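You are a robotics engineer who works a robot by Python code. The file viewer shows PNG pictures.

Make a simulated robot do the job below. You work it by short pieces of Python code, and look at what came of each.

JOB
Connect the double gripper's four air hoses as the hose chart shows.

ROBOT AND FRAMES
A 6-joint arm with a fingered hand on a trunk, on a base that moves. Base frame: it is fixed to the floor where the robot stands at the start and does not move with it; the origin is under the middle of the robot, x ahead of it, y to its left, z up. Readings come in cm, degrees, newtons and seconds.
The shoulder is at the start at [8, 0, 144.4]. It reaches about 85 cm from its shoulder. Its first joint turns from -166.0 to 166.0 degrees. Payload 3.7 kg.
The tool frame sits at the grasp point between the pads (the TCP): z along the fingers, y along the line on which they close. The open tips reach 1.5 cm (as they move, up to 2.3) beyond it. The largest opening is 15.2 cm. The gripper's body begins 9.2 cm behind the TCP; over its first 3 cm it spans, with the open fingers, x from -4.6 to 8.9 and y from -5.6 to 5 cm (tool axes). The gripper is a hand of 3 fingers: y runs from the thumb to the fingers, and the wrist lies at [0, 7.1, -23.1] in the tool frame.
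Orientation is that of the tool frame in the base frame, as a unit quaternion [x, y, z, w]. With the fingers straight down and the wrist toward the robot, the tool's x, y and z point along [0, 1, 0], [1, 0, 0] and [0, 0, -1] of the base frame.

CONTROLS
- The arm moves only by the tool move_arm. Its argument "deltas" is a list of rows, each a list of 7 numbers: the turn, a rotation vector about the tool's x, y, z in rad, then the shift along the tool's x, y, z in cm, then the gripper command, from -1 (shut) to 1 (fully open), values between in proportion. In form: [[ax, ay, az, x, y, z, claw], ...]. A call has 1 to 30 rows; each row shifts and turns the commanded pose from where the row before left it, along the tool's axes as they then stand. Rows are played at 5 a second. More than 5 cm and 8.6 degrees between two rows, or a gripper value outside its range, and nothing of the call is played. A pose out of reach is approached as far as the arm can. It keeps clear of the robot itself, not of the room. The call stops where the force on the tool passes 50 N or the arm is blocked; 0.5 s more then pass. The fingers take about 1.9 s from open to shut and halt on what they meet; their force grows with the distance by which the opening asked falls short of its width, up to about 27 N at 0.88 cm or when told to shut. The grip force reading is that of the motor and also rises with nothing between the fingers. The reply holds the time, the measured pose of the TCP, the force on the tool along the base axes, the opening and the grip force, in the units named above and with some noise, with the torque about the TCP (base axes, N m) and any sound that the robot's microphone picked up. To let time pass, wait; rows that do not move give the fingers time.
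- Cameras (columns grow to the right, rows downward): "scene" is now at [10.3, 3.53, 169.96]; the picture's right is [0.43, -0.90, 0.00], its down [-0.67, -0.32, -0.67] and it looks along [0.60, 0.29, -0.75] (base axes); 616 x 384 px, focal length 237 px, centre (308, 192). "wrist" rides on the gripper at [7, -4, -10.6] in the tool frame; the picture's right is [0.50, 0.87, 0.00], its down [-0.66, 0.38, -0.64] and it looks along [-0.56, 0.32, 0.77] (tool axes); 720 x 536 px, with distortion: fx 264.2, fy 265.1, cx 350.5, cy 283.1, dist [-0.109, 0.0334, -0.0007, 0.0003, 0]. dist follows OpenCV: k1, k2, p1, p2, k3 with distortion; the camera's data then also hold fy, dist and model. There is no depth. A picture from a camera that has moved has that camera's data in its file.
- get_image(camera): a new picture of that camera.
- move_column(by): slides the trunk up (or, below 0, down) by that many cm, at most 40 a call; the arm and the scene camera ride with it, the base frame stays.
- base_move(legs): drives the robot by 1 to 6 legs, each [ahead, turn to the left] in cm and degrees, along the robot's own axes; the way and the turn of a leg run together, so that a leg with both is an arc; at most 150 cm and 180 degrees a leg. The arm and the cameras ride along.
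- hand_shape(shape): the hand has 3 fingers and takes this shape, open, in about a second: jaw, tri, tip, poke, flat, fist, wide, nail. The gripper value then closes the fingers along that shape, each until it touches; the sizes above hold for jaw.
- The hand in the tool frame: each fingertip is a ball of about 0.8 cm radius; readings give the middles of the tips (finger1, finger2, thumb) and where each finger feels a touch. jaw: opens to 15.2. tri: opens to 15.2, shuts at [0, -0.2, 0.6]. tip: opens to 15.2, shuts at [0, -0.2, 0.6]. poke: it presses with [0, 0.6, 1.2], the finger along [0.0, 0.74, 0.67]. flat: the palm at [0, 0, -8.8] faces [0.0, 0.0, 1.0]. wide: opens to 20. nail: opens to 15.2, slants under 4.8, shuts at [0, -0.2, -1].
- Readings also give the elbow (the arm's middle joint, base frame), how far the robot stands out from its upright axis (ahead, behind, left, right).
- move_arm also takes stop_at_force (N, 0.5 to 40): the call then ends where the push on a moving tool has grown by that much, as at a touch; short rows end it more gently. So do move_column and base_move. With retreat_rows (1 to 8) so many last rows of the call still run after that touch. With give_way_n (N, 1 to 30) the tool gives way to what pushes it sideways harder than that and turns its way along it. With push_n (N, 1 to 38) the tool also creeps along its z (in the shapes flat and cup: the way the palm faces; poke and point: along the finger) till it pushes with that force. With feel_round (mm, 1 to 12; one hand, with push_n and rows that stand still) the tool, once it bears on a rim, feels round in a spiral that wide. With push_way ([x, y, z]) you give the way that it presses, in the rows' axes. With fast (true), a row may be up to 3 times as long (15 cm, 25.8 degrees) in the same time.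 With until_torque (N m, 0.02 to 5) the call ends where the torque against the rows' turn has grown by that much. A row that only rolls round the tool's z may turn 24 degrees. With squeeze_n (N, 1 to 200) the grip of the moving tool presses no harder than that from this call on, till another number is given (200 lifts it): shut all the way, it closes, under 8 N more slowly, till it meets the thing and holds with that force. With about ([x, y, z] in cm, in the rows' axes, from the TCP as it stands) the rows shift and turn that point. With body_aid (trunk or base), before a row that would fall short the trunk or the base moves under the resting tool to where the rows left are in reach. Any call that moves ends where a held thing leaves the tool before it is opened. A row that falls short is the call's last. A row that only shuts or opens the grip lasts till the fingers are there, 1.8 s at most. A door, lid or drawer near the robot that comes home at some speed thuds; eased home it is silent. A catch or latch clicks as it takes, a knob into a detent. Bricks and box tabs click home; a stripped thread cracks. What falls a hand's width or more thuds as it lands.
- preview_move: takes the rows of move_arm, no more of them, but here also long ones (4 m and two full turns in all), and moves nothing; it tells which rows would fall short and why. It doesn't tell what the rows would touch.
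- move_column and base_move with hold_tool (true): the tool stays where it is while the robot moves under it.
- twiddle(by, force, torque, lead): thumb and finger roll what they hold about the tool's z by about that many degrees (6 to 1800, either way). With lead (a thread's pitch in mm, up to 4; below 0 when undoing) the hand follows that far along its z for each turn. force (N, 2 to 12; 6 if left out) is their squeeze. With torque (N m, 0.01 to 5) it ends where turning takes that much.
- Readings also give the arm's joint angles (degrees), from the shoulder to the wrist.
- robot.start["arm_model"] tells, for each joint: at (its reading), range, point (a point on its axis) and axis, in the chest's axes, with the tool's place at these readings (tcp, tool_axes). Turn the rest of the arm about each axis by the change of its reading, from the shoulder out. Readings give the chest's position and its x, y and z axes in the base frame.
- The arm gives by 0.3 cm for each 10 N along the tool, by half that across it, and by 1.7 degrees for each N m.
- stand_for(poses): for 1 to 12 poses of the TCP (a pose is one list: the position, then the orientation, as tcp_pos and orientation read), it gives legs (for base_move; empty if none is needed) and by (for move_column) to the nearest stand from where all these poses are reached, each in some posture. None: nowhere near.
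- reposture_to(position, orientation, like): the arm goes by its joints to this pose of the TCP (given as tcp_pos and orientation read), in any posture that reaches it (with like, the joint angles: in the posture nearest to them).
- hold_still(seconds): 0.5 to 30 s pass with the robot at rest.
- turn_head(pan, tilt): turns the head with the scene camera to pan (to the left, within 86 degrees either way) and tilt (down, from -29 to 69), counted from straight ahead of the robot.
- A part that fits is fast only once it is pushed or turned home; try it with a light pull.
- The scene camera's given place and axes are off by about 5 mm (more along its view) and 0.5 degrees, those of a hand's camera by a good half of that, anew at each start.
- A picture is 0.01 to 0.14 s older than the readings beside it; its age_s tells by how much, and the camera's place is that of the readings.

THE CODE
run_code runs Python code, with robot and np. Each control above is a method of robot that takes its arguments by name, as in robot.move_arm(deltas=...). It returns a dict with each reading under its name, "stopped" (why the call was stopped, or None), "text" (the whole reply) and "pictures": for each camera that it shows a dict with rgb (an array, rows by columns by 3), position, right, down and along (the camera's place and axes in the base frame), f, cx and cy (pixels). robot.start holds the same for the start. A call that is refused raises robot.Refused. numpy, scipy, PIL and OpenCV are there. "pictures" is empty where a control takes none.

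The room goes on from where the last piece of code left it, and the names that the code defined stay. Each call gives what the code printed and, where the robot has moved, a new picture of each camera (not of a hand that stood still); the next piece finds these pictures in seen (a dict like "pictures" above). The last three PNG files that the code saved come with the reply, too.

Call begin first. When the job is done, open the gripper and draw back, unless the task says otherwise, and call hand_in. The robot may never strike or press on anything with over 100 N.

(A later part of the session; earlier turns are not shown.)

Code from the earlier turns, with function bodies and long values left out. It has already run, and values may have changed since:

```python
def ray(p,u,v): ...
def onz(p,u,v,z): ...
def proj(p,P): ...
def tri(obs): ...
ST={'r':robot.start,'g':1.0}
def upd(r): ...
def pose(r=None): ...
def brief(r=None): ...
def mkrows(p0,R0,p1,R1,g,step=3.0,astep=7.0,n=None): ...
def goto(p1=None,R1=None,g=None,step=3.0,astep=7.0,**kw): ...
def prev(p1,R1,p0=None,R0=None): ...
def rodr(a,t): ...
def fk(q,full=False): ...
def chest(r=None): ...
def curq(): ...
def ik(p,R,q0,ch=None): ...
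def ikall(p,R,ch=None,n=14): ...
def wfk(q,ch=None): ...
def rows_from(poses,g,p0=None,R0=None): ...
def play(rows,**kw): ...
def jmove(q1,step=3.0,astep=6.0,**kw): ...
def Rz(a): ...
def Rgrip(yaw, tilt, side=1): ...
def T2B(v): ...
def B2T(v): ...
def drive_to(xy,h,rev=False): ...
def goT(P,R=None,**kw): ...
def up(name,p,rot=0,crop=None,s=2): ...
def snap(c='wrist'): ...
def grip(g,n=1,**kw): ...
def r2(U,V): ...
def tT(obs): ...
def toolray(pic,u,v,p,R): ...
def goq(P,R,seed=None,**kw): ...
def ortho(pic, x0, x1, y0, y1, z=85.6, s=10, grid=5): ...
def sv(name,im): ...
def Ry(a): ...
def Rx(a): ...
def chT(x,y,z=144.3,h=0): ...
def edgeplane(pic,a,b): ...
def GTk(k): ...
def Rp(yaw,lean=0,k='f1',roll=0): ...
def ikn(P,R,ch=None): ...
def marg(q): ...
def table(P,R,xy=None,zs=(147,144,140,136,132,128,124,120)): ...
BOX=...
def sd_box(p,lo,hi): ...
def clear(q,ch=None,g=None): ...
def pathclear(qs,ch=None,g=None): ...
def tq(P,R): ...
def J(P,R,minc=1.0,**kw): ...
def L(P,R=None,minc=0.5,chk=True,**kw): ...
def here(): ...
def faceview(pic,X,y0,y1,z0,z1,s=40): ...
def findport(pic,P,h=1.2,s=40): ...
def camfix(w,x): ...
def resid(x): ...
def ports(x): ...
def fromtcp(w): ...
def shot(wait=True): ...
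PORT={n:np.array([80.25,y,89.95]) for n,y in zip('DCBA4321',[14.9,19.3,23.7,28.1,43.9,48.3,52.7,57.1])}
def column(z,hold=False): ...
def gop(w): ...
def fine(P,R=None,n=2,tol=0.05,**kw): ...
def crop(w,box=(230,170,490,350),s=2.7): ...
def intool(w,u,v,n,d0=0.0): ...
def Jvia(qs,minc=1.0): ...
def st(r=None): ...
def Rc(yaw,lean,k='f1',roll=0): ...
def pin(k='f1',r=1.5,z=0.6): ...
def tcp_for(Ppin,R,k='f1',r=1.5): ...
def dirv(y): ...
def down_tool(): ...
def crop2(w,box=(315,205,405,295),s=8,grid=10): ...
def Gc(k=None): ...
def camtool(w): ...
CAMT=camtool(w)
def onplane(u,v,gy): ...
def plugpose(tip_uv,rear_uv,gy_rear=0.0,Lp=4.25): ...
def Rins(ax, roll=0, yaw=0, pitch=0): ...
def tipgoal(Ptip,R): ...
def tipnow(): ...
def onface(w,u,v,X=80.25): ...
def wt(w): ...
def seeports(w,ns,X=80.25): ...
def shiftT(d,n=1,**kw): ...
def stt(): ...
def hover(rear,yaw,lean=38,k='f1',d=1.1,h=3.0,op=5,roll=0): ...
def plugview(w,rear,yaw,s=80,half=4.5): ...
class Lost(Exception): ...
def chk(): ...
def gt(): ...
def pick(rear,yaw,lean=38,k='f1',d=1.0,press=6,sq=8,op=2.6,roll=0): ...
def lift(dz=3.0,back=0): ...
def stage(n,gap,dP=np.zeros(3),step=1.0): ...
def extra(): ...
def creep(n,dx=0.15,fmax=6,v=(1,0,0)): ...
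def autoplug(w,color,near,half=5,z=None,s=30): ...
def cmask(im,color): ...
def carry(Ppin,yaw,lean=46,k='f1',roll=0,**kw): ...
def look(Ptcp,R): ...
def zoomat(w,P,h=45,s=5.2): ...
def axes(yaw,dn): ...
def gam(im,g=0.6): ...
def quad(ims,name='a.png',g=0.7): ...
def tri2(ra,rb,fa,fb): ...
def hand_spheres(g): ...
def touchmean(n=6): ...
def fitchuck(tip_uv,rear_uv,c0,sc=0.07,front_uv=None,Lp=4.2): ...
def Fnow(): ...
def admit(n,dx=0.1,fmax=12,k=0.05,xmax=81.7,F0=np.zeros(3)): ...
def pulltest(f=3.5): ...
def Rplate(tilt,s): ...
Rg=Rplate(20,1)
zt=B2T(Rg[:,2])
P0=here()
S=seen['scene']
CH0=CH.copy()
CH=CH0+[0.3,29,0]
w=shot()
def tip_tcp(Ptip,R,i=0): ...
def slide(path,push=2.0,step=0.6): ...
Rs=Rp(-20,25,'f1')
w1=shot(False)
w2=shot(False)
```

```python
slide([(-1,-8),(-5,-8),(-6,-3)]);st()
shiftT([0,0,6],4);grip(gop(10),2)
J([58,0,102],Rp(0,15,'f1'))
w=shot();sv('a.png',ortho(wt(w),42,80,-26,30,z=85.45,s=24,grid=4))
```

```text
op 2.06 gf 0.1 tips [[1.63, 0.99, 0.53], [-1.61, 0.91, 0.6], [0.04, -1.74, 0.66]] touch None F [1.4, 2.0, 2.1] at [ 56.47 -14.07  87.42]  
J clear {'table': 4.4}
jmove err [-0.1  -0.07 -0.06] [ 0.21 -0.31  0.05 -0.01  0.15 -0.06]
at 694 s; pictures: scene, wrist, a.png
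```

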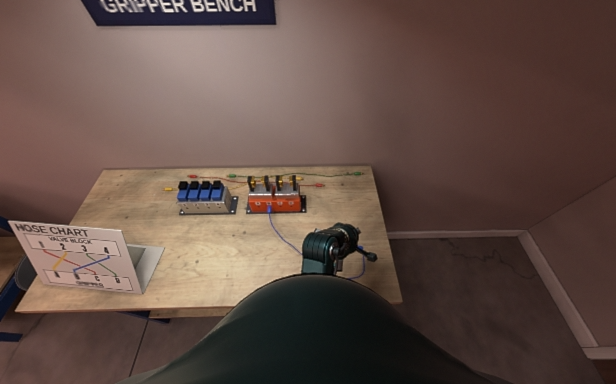

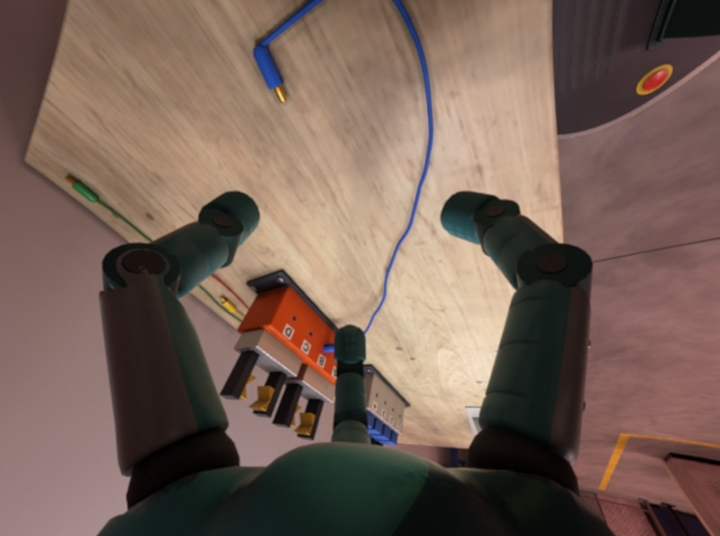

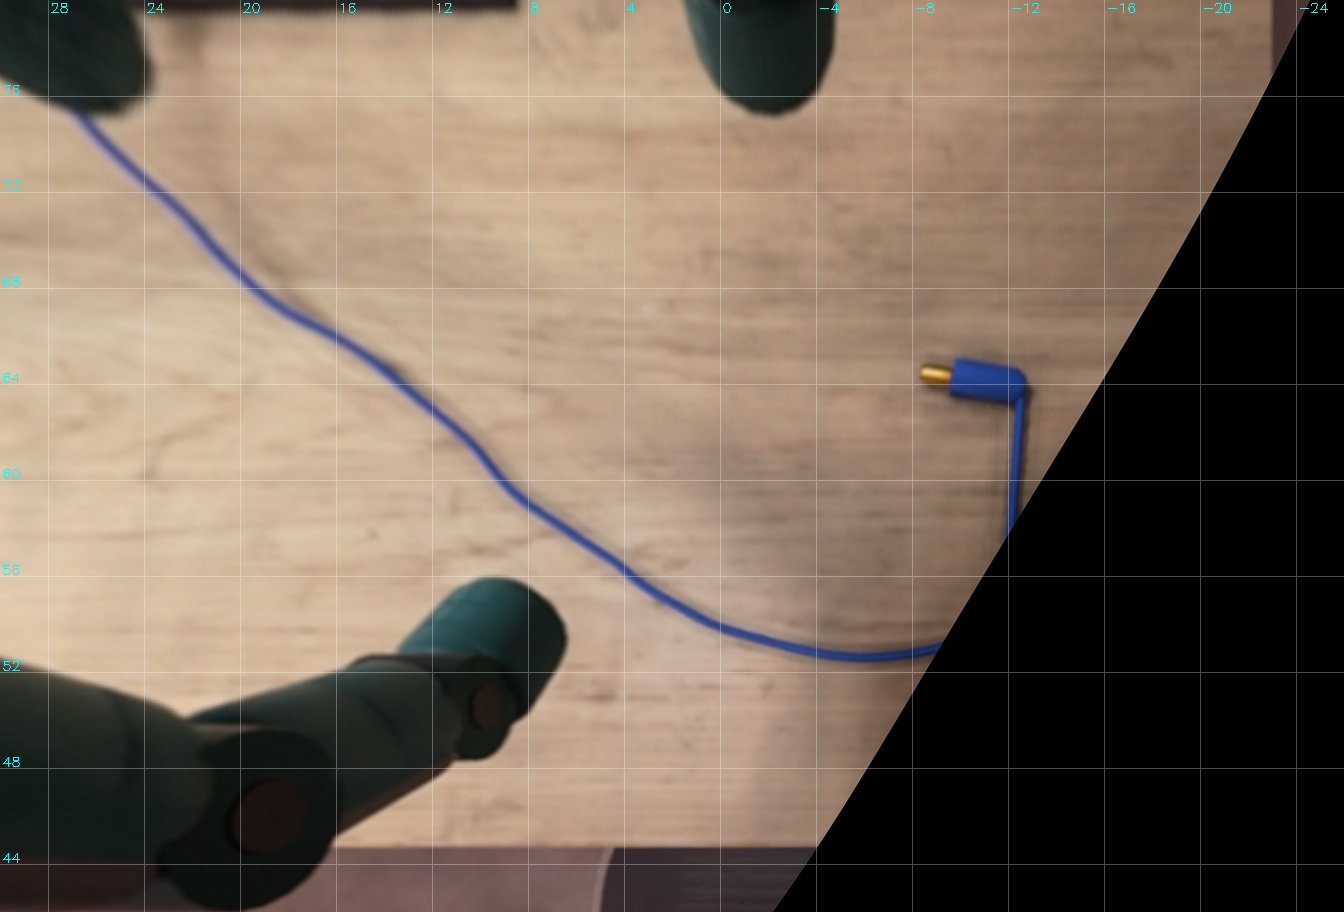

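```python
BOX['table']=([44.8,-23.1,81.5],[105.5,105,85.15])
for k in ('f1','f2','th'):
    R=Rc(82,42,k);T=tcp_for([64.1,-11.8,86],R,k);print(k,'pick',table(T,R),ikn(T,R)[0])
    for P,y in (([42,38,78],165),([42,30,78],180),([42,-8,78],200)):
        R=Rc(y,-27,k);print(k,P,table(P,R),ikn(P,R)[0])
    for n_ in '41':
        R=Rc(0,76,k);P=PORT[n_]+[-2.5,0,0.3];print(k,n_,table(P,R),ikn(P,R)[0])
```

```text
f1 pick 147:- 144:- 140:- 136:- 132:-9(e37) 128:-19(e49) 124:-27(e57) 120:-34(e62) None
f1 [42, 38, 78] 147:- 144:- 140:-0(e48) 136:-9(e64) 132:-16(e75) 128:-22(e84) 124:-27(e92) 120:-31(e98) None
f1 [42, 30, 78] 147:15(e54) 144:9(e66) 140:2(e80) 136:-5(e91) 132:-10(e100) 128:-15(e109) 124:-19(e116) 120:-22(e123) [-87.87   5.42  53.75 -42.45 -99.86 -15.6 ]
f1 [42, -8, 78] 147:51(e74) 144:48(e85) 140:45(e96) 136:40(e107) 132:31(e116) 128:22(e125) 124:14(e133) 120:6(e141) [ 87.85 -14.57  74.47  68.77 -56.92 100.6 ]
f1 4 147:- 144:- 140:46(e48) 136:61(e63) 132:72(e74) 128:65(e82) 124:58(e89) 120:52(e95) None
f1 1 147:- 144:- 140:- 136:- 132:- 128:40(e42) 124:52(e54) 120:60(e62) None
f2 pick 147:9(e36) 144:1(e51) 140:-6(e64) 136:-5(e73) 132:-0(e81) 128:4(e87) 124:9(e93) 120:8(e97) [ 46.48  31.68  35.56  42.19 -57.45 162.92]
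f2 [42, 38, 78] 147:53(e55) 144:59(e68) 140:50(e81) 136:41(e92) 132:34(e101) 128:27(e109) 124:20(e117) 120:13(e124) [ -90.21    4.33   55.17  -70.44  -52.77 -101.96]
f2 [42, 30, 78] 147:51(e75) 144:48(e85) 140:40(e97) 136:30(e107) 132:22(e117) 128:15(e125) 124:9(e134) 120:2(e141) [ -85.27  -15.34   75.03  -75.24  -36.39 -109.42]
f2 [42, -8, 78] 147:8(e53) 144:1(e66) 140:-8(e79) 136:-15(e90) 132:-21(e100) 128:-26(e108) 124:-30(e116) 120:-33(e122) [  79.56    5.78   53.25   32.93 -107.09    5.77]
f2 4 147:- 144:- 140:- 136:- 132:25(e27) 128:23(e47) 124:18(e57) 120:14(e65) None
f2 1 147:- 144:- 140:- 136:- 132:- 128:- 124:- 120:- None
th pick 147:- 144:- 140:- 136:- 132:- 128:-11(e18) 124:-16(e42) 120:-17(e52) None
th [42, 38, 78] 147:43(e61) 144:35(e72) 140:26(e83) 136:17(e93) 132:9(e101) 128:1(e108) 124:-8(e114) 120:-16(e119) [-70.93   9.02  61.35  13.63 -72.07  80.39]
th [42, 30, 78] 147:36(e79) 144:29(e88) 140:20(e98) 136:12(e108) 132:3(e116) 128:-6(e123) 124:-15(e130) 120:-24(e136) [-63.71  -6.08  79.21  11.72 -79.45  59.79]
th [42, -8, 78] 147:39(e83) 144:33(e92) 140:24(e102) 136:16(e111) 132:7(e120) 128:-2(e127) 124:-11(e134) 120:-21(e140) [ 57.17 -10.16  83.05 -13.14 -75.92 -74.75]
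th 4 147:- 144:- 140:- 136:- 132:- 128:35(e41) 124:39(e57) 120:45(e68) None
th 1 147:- 144:- 140:- 136:- 132:- 128:- 124:- 120:- None
at 694 s; pictures: none, as the robot has not moved
```

```python
grip(gop(6),2)
T,R=hover([64.4,-9.7],-98,40,d=1.2)
J(T+[0,0,9],R);L(T+[0,0,3.5],R,chk=False);fine(T+[0,0,3.5],R)
w=shot();print(autoplug(w,'blue',[64,-11]));sv('a.png',plugview(w,[64.4,-9.7],-98))
```

```text
J clear {}
jmove err [0.08 0.   0.14] [-0.15  0.14  0.06 -0.26 -0.18  0.1 ]
(array([ 63.34, -12.56]), np.float64(67.6), np.float64(1.72), 4.06)
at 709 s; pictures: scene, wrist, a.png
```

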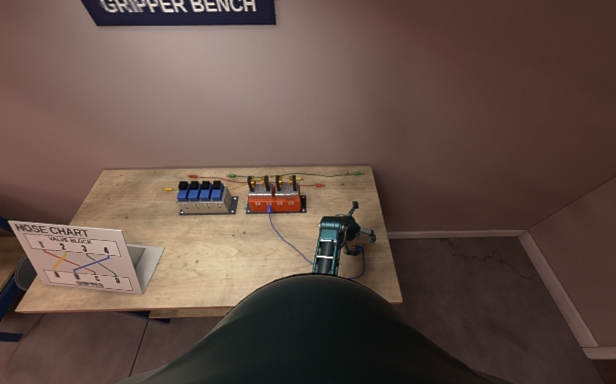

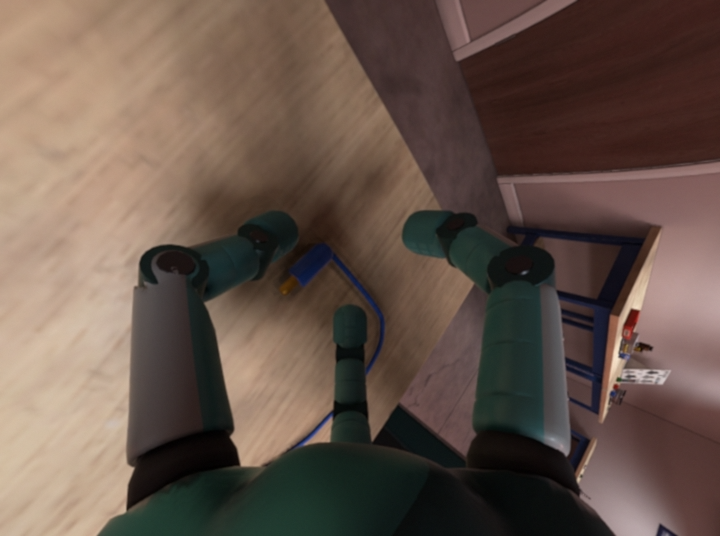

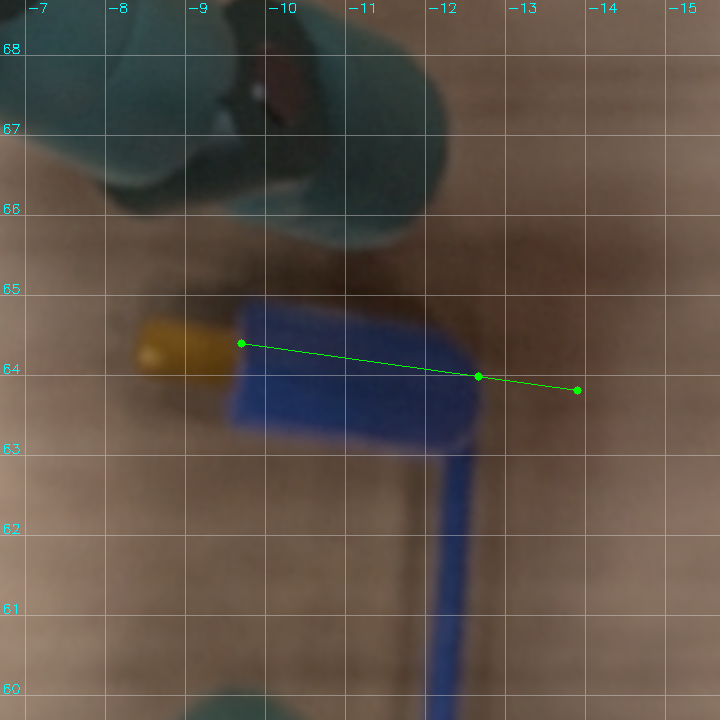

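```python
import inspect
print(BOX)
w=snap('wrist'); s=snap('scene')
sv('a.png',w['rgb']); 
import cv2
sv('b.png',cv2.resize(s['rgb'],None,fx=2,fy=2,interpolation=cv2.INTER_CUBIC))
```

```text
{'table': ([44.8, -23.1, 81.5], [105.5, 105, 85.15]), 'wall': ([106.5, -200, 0], [120, 200, 250]), 'grip': ([80.2, 11, 85], [88.5, 32, 94.2]), 'gripjaw': ([80.8, 11.5, 94], [88, 31.5, 97]), 'gripfing': ([82, 11.5, 97], [86.5, 31.5, 103.8]), 'valve': ([80, 41, 85], [88.5, 60.5, 94.5]), 'valve2': ([80.4, 41.5, 94], [88, 60, 97]), 'valve3': ([84, 41.5, 97], [88, 60, 99])}
at 709 s; pictures: a.png, b.png
```

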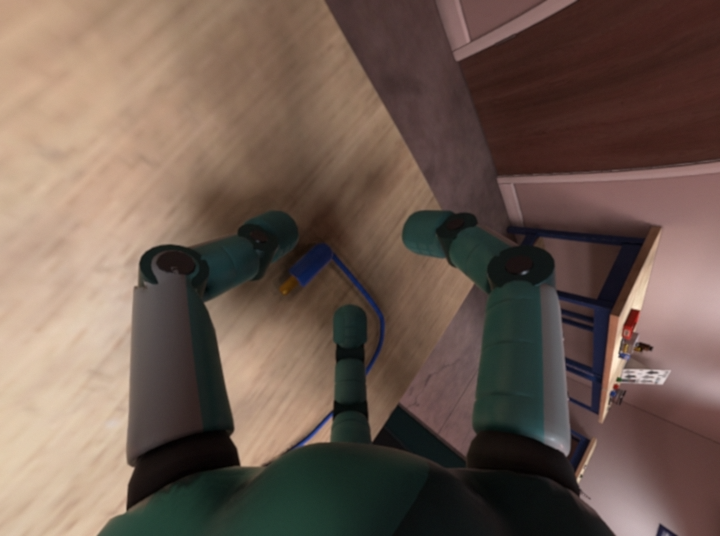

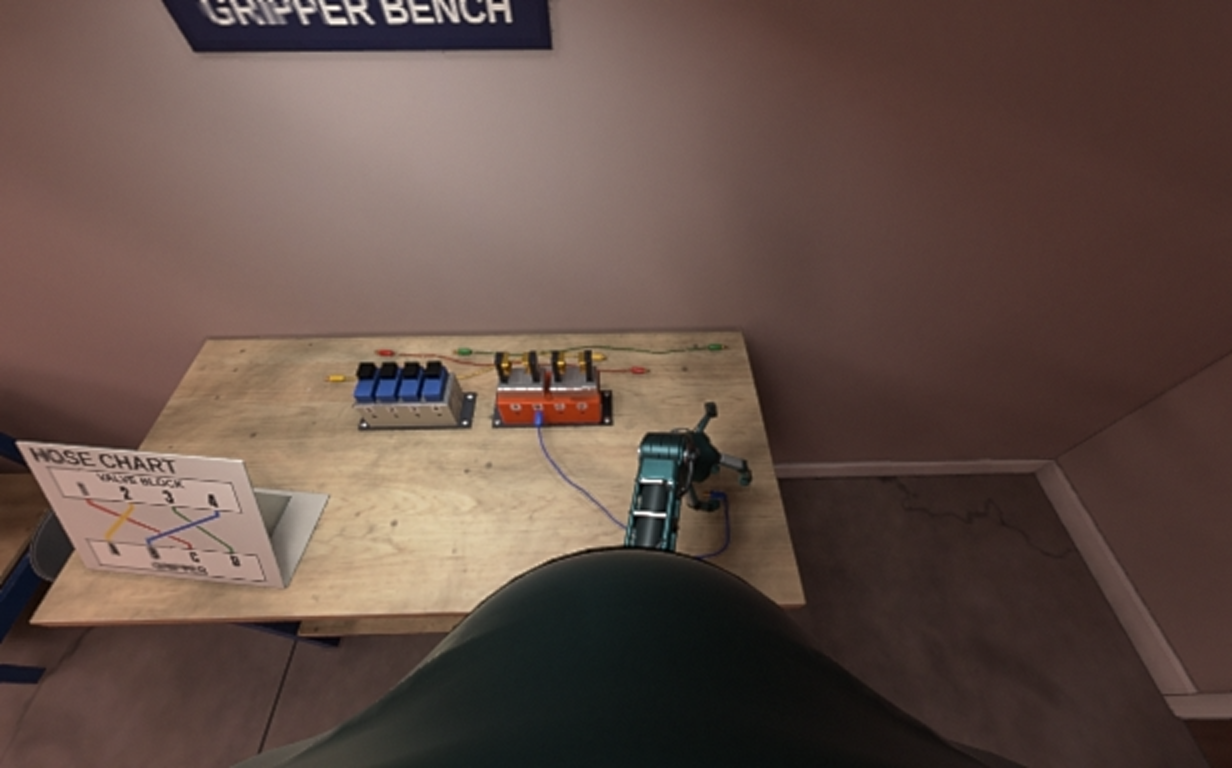

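```python
ims=pick([64.15,-9.65],-97,40,d=1.2)
quad(ims)
```

```text
STOP stopped in row 11: the force on the tool changed by as much as was asked; the commanded pose now lies on the row's line, as far along as the tool got
off by [0.11 0.04 0.5 ] 0.3
[0.11 0.02 0.2 ]
  G tips [[2.1, 0.08, -0.58], [-0.93, -1.9, -0.6], [-1.07, 1.78, -0.61]] touch [None, None, [-1.51, 1.53, -1.46]] op 2.67 gf 0.1 F [ 0.68 -0.21  1.9 ] z 87.12
  G tips [[1.44, 0.0, -0.38], [-0.81, -1.46, -0.4], [-0.75, 1.29, -0.47]] touch [None, [-0.97, -0.8, -0.58], [-1.15, 0.97, -1.08]] op 2.08 gf 2.5 F [0.48 0.03 5.57] z 86.88
  G tips [[1.6, -0.03, -0.52], [-0.89, -1.42, -0.46], [-0.75, 1.29, -0.47]] touch [None, [-0.98, -0.77, -0.86], [-1.16, 1.06, -1.24]] op 2.08 gf 0.4 F [0.57 0.03 5.69] z 86.89
  G tips [[1.04, -0.0, -0.23], [-0.74, -1.25, -0.41], [-0.75, 1.29, -0.47]] touch [[0.79, 0.12, -1.1], [-0.8, -0.71, -0.61], [-0.88, 0.83, -0.8]] op 1.95 gf 7.9 F [ 0.72 -0.23  5.93] z 86.87
at 721 s; pictures: scene, wrist, a.png
```

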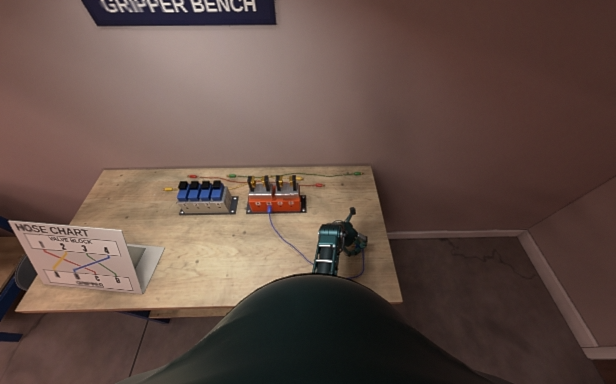

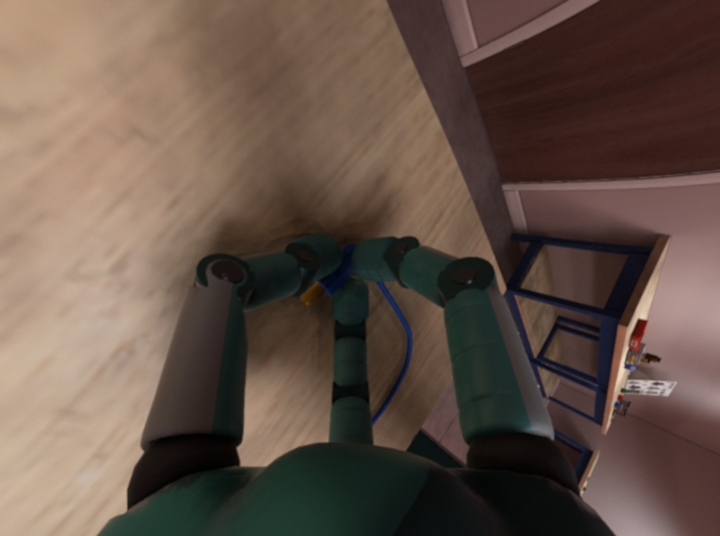

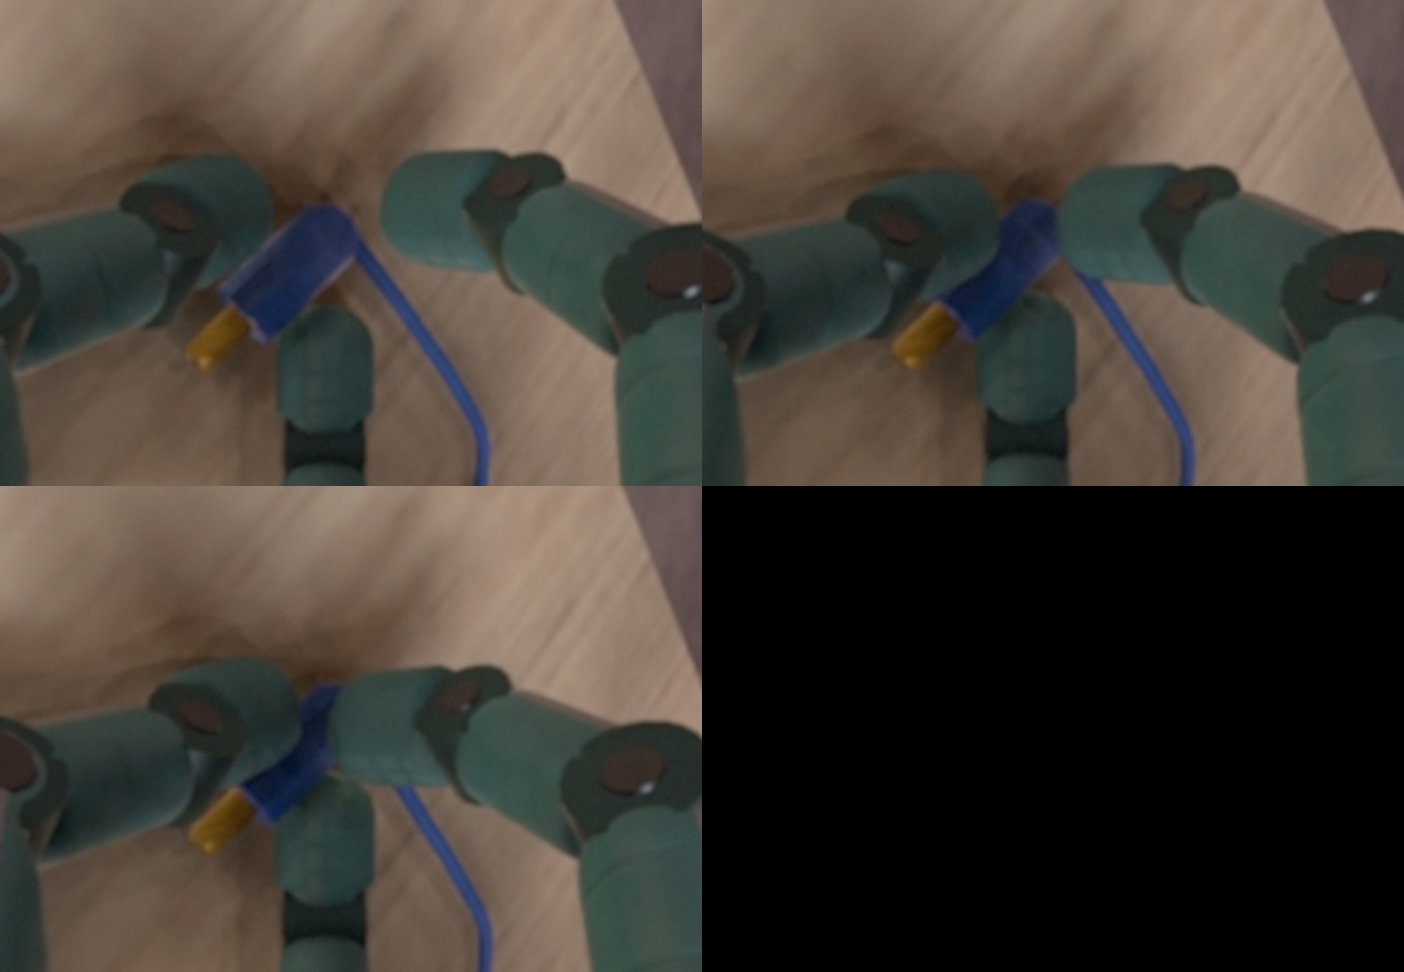

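```python
lift(2.5)
for P,y in [([58,-15,88],-105),([50,-14,88],-115),([44,-11,88],-120)]:
    R=Rc(y,40,'f1');print(table(tcp_for(P,R),R))
```

```text
G tips [[1.2, -0.04, -0.38], [-0.74, -1.25, -0.41], [-0.83, 1.36, -0.55]] touch [None, [-0.91, -0.63, -0.64], [-0.87, 0.65, -0.71]] op 1.9 gf 3.7 F [ 0.09 -0.72 -1.  ] z 87.40
  G tips [[1.15, 0.01, -0.4], [-0.77, -1.23, -0.5], [-0.84, 1.31, -0.53]] touch [None, [-0.9, -0.61, -0.69], [-0.99, 0.65, -0.67]] op 1.75 gf 3.8 F [ 0.54  0.22 -0.4 ] z 89.21
147:36(e87) 144:37(e95) 140:39(e103) 136:37(e110) 132:30(e117) 128:21(e122) 124:12(e127) 120:3(e131)
147:26(e98) 144:29(e105) 140:31(e113) 136:26(e121) 132:20(e127) 128:14(e133) 124:8(e139) 120:-3(e143)
147:17(e105) 144:20(e112) 140:23(e121) 136:18(e129) 132:11(e136) 128:4(e143) 124:-2(e149) 120:-7(e154)
at 723 s; pictures: scene, wrist
```

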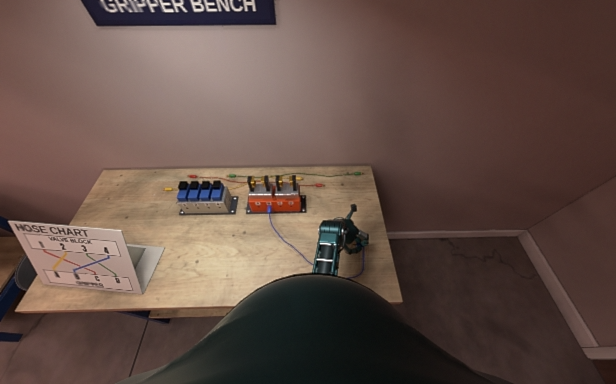

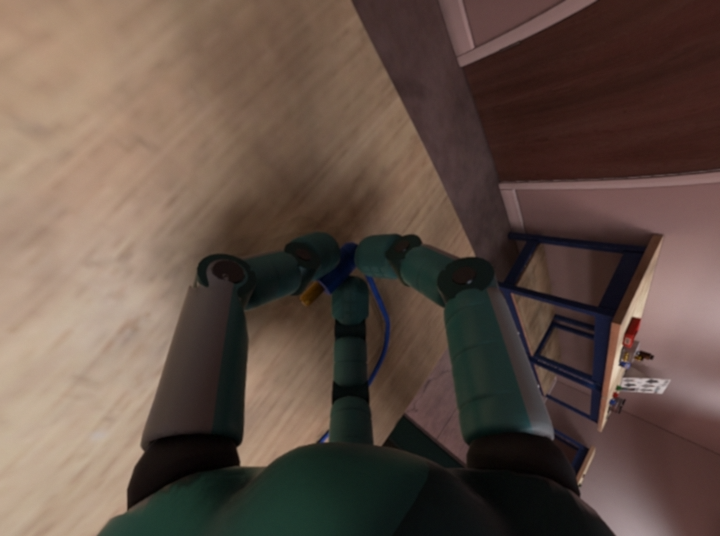

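```python
carry([58,-16,87.8],-100,40,step=1.2)
carry([50,-16,87.8],-108,40,step=1.2)
w=shot();s=snap('scene')
sv('a.png',ortho(wt(w),35,85,-30,30,z=85.4,s=14))
sv('b.png',ortho(wt(s),35,85,-30,30,z=85.4,s=14))
```

```text
G tips [[1.15, 0.01, -0.4], [-0.77, -1.23, -0.5], [-0.84, 1.31, -0.53]] touch [None, [-0.87, -0.64, -0.64], [-0.95, 0.7, -0.62]] op 1.76 gf 3.7 F [ 0.73 -0.52  1.1 ] z 88.68
  G tips [[1.15, 0.01, -0.4], [-0.77, -1.23, -0.5], [-0.84, 1.31, -0.53]] touch [None, [-0.91, -0.66, -0.69], [-0.95, 0.67, -0.75]] op 1.76 gf 3.3 F [-0.64 -0.2  -0.2 ] z 88.83
Traceback (most recent call last):
  File "code110", line 6, in <module>
    sv('b.png',ortho(wt(s),35,85,-30,30,z=85.4,s=14))
                     ~~^^^
  File "code56", line 6, in wt
    o=dict(w);o['position']=w['p']+w['R']@CAMT['position']
                            ~^^^^^
KeyError: 'p'
at 727 s; pictures: scene, wrist, a.png
```

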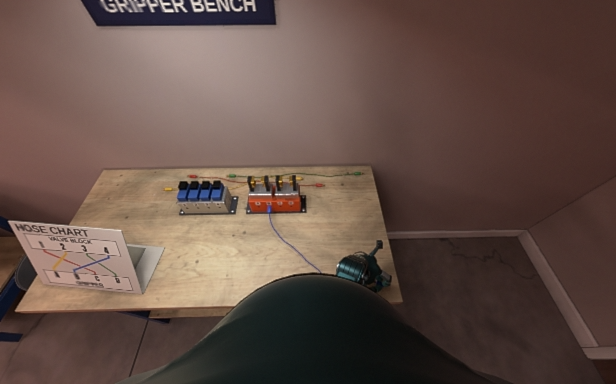

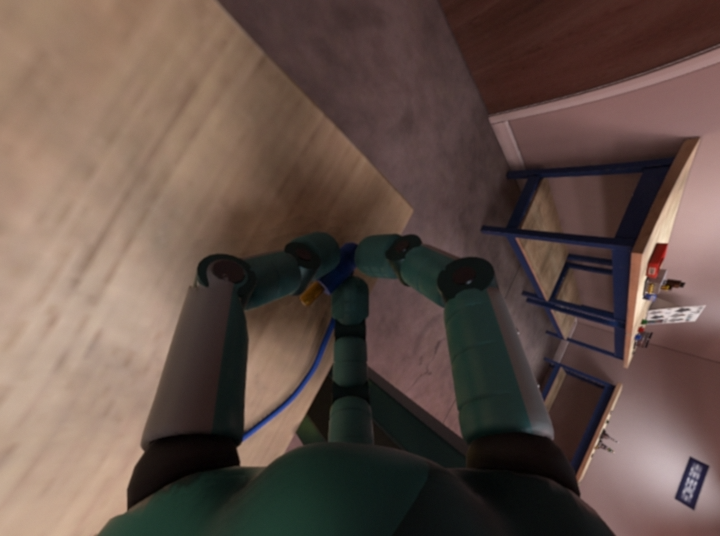

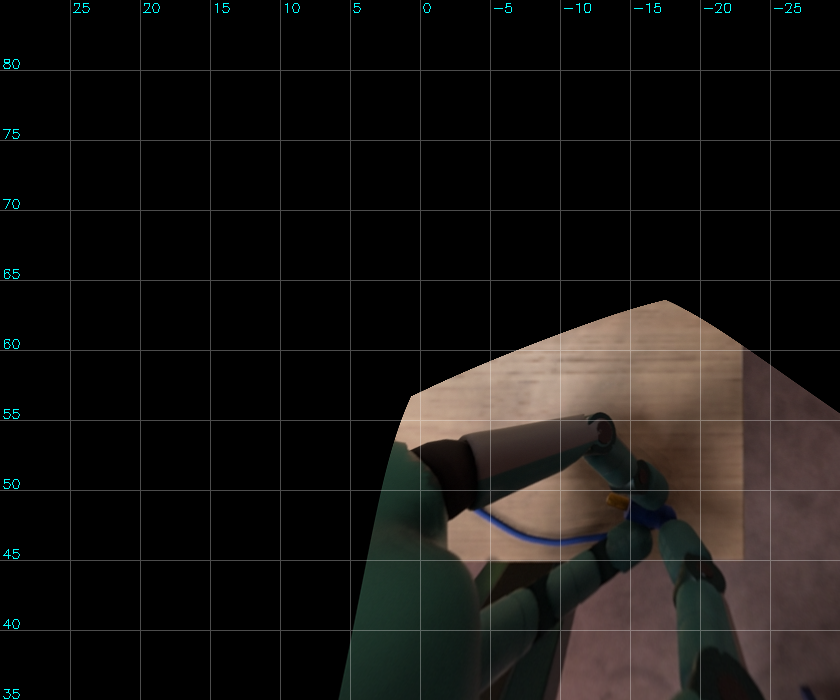

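```python
carry([44,-16.5,87.5],-118,40,step=1.0)
carry([39.5,-14.5,87.0],-125,38,step=0.8)
w=shot()
sv('a.png',ortho(wt(w),30,70,-30,15,z=85.4,s=16))
print(Fnow())
```

```text
G tips [[1.15, 0.01, -0.4], [-0.77, -1.23, -0.5], [-0.84, 1.31, -0.53]] touch [None, [-0.88, -0.57, -0.68], [-1.01, 0.7, -0.71]] op 1.76 gf 3.2 F [ 0.72  0.09 -0.1 ] z 88.36
STOP stopped in row 7: the held thing left the tool; the commanded pose is now the measured one
Traceback (most recent call last):
  File "code111", line 3, in <module>
    carry([39.5,-14.5,87.0],-125,38,step=0.8)
    ~~~~~^^^^^^^^^^^^^^^^^^^^^^^^^^^^^^^^^^^^
  File "code69", line 4, in carry
    L(tcp_for(Ppin,R,k),R,**kw);chk();gt()
                                ~~~^^
  File "code61", line 5, in chk
    if s and 'left the tool' in s: raise Lost(s)
                                   ^^^^^^^^^^^^^
Lost: stopped in row 7: the held thing left the tool; the commanded pose is now the measured one
at 732 s; pictures: scene, wrist
```

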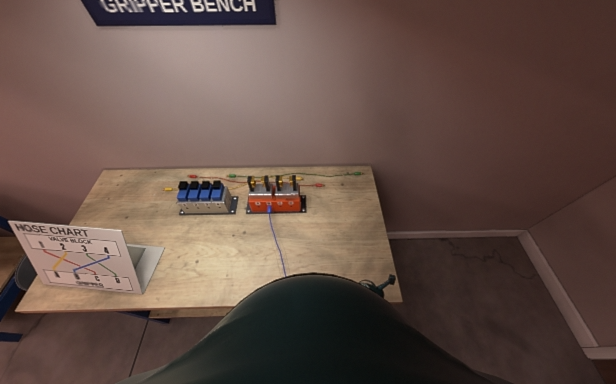

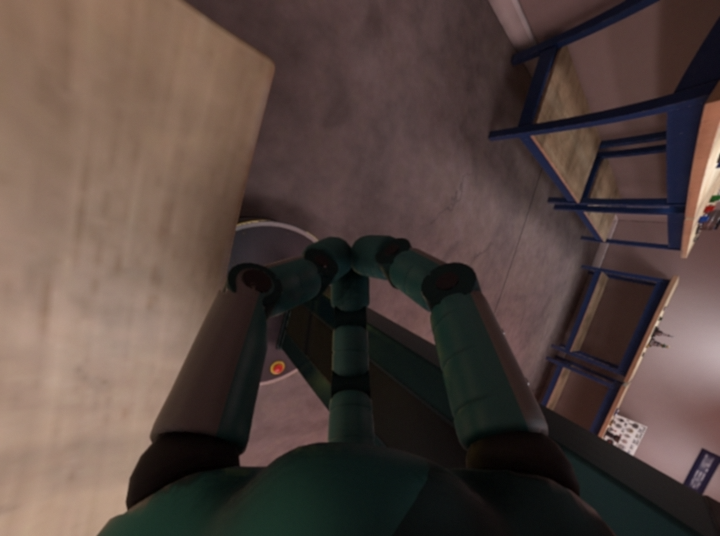

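```python
print(ST['r']['text'])
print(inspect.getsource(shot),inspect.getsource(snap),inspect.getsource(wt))
grip(gop(6),3)
for yaw in (90,120,150,180,200,60):
    for lean in (0,-20,20,40):
        R=Rc(yaw,lean);P=[37,-5,88]
        print(yaw,lean,table(P,R,zs=(147,140,132)), B2T(R@CAMT['along']).round(2))
```

```text
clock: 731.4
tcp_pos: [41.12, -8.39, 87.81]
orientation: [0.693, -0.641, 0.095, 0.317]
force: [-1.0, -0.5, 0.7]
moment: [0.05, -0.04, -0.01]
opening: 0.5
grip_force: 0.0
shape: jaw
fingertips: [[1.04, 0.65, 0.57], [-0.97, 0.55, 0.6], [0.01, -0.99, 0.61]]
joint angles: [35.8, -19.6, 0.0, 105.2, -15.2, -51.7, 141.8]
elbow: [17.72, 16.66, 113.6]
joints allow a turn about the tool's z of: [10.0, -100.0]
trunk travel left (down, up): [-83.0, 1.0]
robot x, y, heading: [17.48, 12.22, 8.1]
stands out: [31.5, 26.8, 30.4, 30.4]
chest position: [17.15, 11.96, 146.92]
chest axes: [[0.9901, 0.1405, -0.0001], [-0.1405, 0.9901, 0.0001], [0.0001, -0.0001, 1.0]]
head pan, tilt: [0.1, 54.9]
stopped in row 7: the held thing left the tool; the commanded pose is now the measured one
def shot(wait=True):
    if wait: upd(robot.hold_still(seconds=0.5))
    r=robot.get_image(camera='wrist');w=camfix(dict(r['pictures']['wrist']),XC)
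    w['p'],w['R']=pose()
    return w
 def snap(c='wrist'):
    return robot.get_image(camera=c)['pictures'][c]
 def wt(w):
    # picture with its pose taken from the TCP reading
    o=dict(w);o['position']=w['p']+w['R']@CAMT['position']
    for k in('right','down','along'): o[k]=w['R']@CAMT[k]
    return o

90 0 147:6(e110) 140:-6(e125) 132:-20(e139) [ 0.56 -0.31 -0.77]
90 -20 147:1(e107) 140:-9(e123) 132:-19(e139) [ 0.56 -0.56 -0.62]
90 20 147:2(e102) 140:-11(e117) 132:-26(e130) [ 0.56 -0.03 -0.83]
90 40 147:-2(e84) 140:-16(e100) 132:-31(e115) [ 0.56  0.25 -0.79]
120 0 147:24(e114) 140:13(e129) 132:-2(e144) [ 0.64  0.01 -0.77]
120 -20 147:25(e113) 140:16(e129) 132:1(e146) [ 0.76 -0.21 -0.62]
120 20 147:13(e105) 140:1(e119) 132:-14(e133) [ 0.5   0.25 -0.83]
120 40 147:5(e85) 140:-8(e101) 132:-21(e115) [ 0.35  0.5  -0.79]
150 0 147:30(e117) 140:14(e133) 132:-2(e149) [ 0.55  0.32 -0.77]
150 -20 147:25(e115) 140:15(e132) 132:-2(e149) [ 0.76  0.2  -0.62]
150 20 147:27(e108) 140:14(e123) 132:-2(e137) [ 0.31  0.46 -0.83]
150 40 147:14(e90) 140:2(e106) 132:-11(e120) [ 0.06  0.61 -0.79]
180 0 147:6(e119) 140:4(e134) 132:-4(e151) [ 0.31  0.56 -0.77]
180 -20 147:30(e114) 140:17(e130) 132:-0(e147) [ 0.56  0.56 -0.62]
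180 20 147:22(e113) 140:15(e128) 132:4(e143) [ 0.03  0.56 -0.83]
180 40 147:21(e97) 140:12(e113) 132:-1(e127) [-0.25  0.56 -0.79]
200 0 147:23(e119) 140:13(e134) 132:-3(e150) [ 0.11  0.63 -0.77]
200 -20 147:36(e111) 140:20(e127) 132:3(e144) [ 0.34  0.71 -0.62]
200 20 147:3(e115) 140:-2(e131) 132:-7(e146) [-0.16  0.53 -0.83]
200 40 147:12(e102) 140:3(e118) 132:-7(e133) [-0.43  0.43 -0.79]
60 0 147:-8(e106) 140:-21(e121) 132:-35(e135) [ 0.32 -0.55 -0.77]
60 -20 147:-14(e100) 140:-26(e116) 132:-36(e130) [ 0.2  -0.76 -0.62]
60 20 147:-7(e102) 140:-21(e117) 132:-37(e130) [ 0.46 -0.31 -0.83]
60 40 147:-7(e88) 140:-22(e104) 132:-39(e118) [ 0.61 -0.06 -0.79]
at 736 s; pictures: scene, wrist
```

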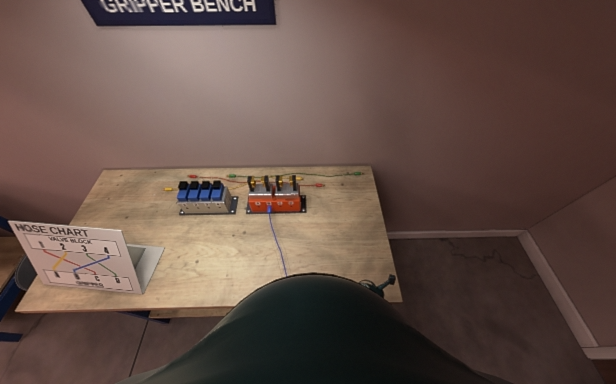

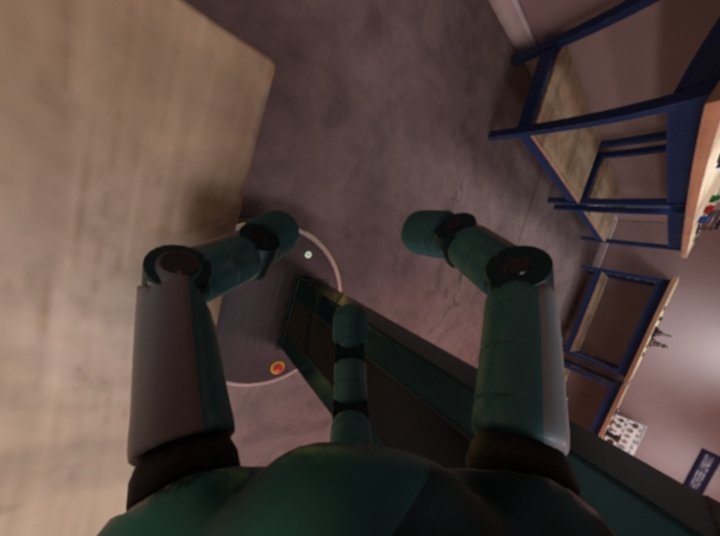

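```python
L([39,-12,92],Rc(235,30),chk=True)
J([37,-5,88],Rc(200,-20))
w=shot();sv('a.png',gam(w['rgb'],0.7))
```

```text
J clear {'table': 4.8}
jmove err [ 0.02 -0.2   0.06] [ 0.45 -0.1   0.06  0.29  0.   -0.11]
at 745 s; pictures: scene, wrist, a.png
```

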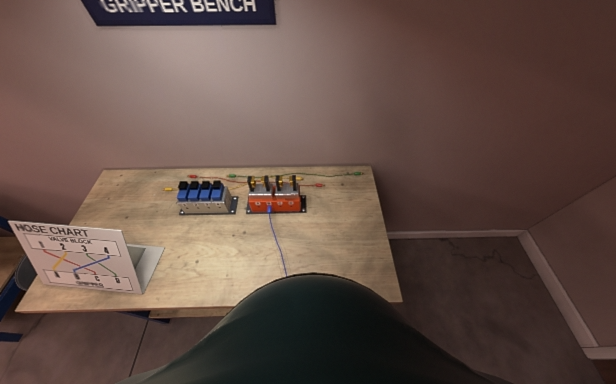

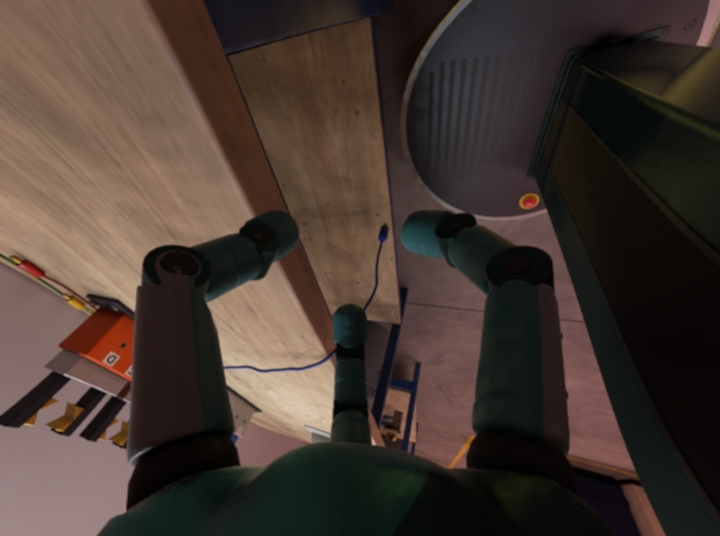

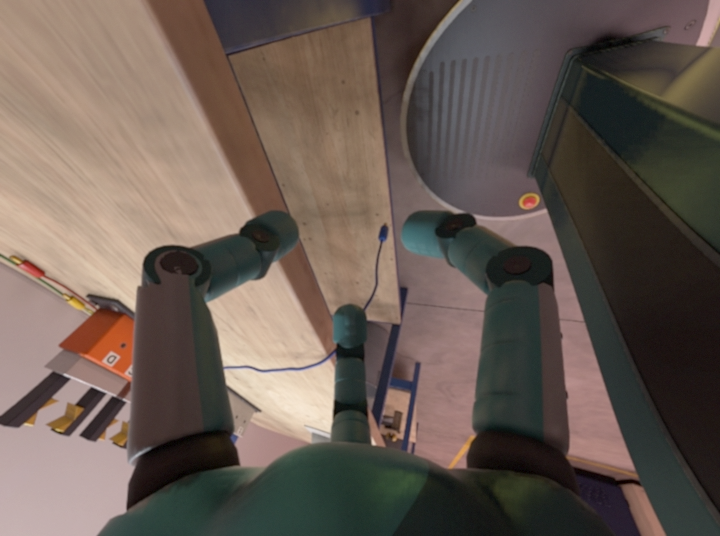

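```python
VA=w
VB=look([36,-3,80],Rc(200,-20))
quad([crop2(VA,(345,195,425,275),6),crop2(VB,(300,180,460,340),3)])
sv('b.png',gam(VB['rgb'],0.7))
```

```text
at 747 s; pictures: scene, wrist, a.png, b.png
```

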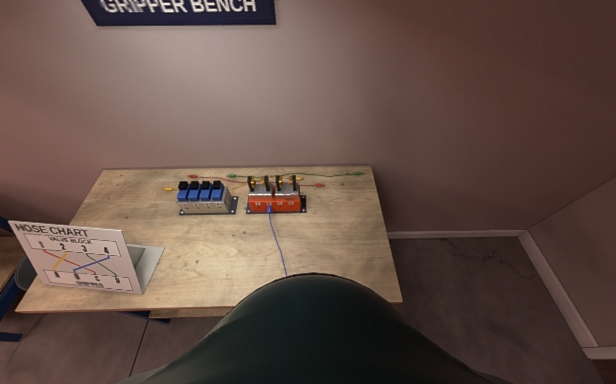

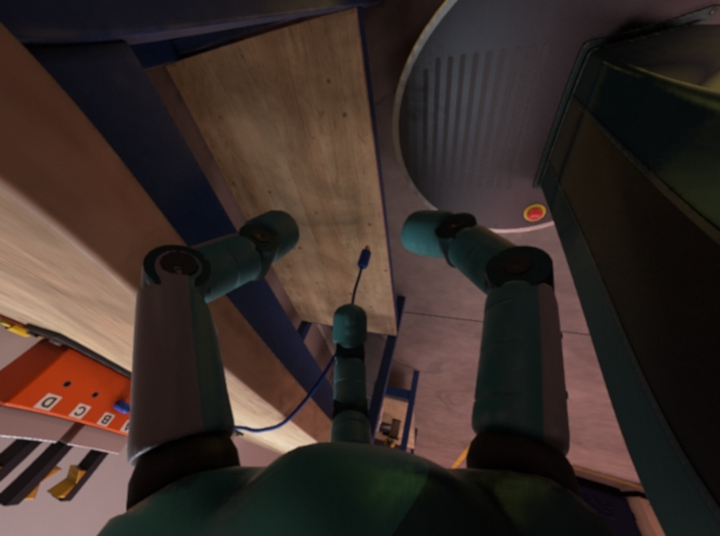

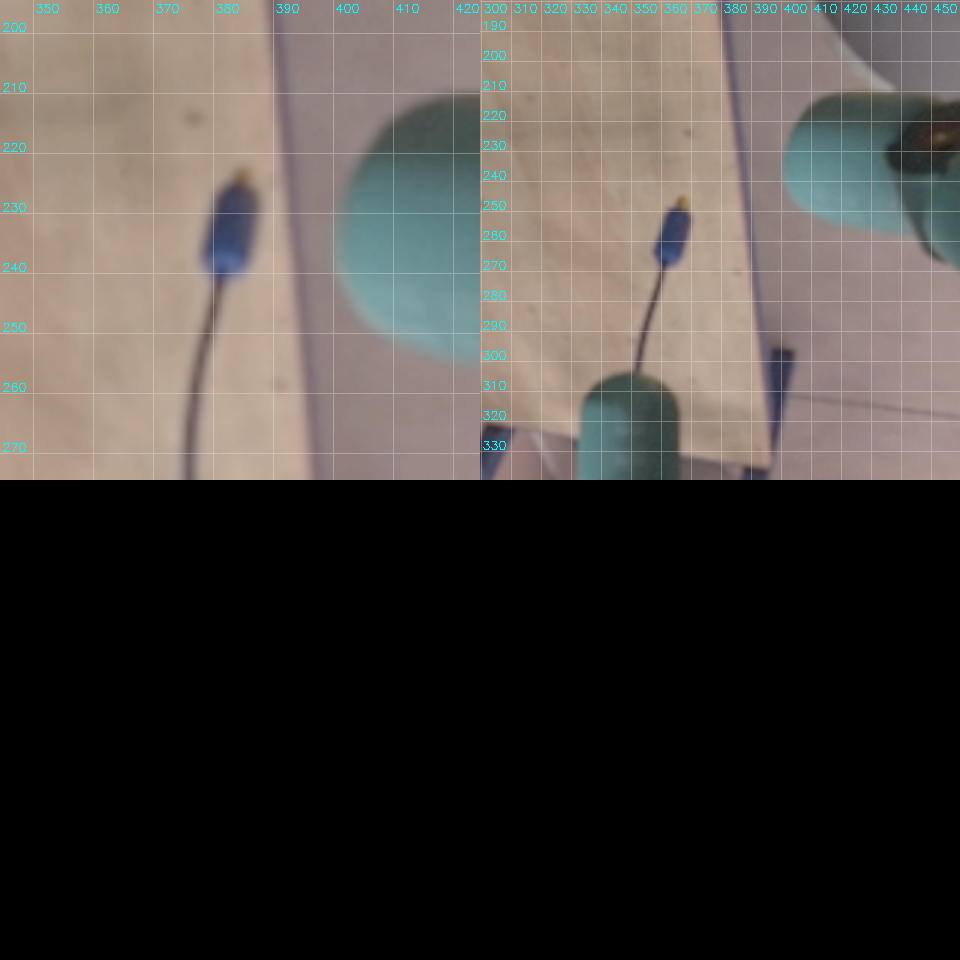

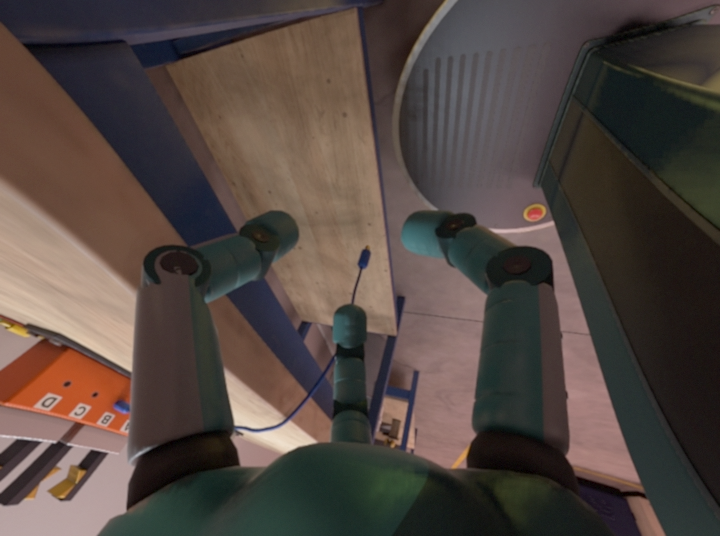

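```python
rear,yw,dn=tri2((381.8,238.3),(362,265),(384.8,223.3),(367,246.5))
for xy in [None,(12,9),(12,25),(19,29),(14,35),(19,38)]:
  for yaw in (180,200,220,240):
    R=Rc(yaw,-28);P=rear+[0,0,-1]
    print(xy,yaw,table(P,R,xy=xy,zs=(147,140,132,124,116,108)))
```

```text
[42.54 12.48 63.47] [[-0.1, -0.1], [0.2, 0.1]] [42.66 11.94 60.12] [[-0.0, -0.0], [0.0, 0.0]] len 3.40 yaw -77.6 down 80.6
None 180 147:- 140:33(e35) 132:22(e77) 124:11(e102) 116:1(e122) 108:-9(e139)
None 200 147:- 140:39(e41) 132:35(e80) 124:26(e104) 116:18(e124) 108:5(e142)
None 220 147:- 140:30(e42) 132:33(e80) 124:24(e105) 116:17(e125) 108:4(e143)
None 240 147:- 140:37(e39) 132:39(e79) 124:31(e103) 116:24(e123) 108:6(e141)
(12, 9) 180 147:- 140:26(e28) 132:42(e74) 124:34(e99) 116:25(e119) 108:11(e136)
(12, 9) 200 147:- 140:35(e37) 132:42(e78) 124:34(e102) 116:25(e122) 108:7(e140)
(12, 9) 220 147:- 140:-9(e38) 132:18(e78) 124:4(e103) 116:12(e123) 108:7(e140)
(12, 9) 240 147:- 140:30(e32) 132:46(e76) 124:39(e100) 116:27(e120) 108:9(e138)
(12, 25) 180 147:- 140:-7(e34) 132:40(e76) 124:37(e101) 116:26(e121) 108:8(e139)
(12, 25) 200 147:- 140:24(e26) 132:49(e74) 124:36(e99) 116:17(e119) 108:3(e136)
(12, 25) 220 147:- 140:- 132:57(e68) 124:49(e94) 116:33(e114) 108:17(e130)
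(12, 25) 240 147:- 140:- 132:46(e59) 124:36(e87) 116:27(e107) 108:18(e123)
(19, 29) 180 147:- 140:32(e34) 132:45(e77) 124:37(e101) 116:23(e121) 108:8(e139)
(19, 29) 200 147:- 140:- 132:52(e72) 124:45(e97) 116:30(e117) 108:13(e134)
(19, 29) 220 147:- 140:- 132:43(e65) 124:34(e91) 116:25(e111) 108:16(e127)
(19, 29) 240 147:- 140:- 132:33(e55) 124:21(e84) 116:12(e104) 108:3(e119)
(14, 35) 180 147:- 140:- 132:55(e69) 124:23(e95) 116:4(e115) 108:-7(e131)
(14, 35) 200 147:- 140:- 132:60(e62) 124:45(e89) 116:28(e109) 108:14(e125)
(14, 35) 220 147:- 140:- 132:48(e50) 124:42(e81) 116:33(e101) 108:23(e117)
(14, 35) 240 147:- 140:- 132:25(e27) 124:28(e69) 116:18(e91) 108:10(e107)
(19, 38) 180 147:- 140:- 132:58(e67) 124:38(e93) 116:21(e113) 108:7(e129)
(19, 38) 200 147:- 140:- 132:55(e57) 124:49(e86) 116:36(e106) 108:22(e121)
(19, 38) 220 147:- 140:- 132:40(e42) 124:33(e76) 116:24(e97) 108:15(e112)
(19, 38) 240 147:- 140:- 132:- 124:21(e64) 116:11(e86) 108:3(e102)
at 747 s; pictures: none, as the robot has not moved
```

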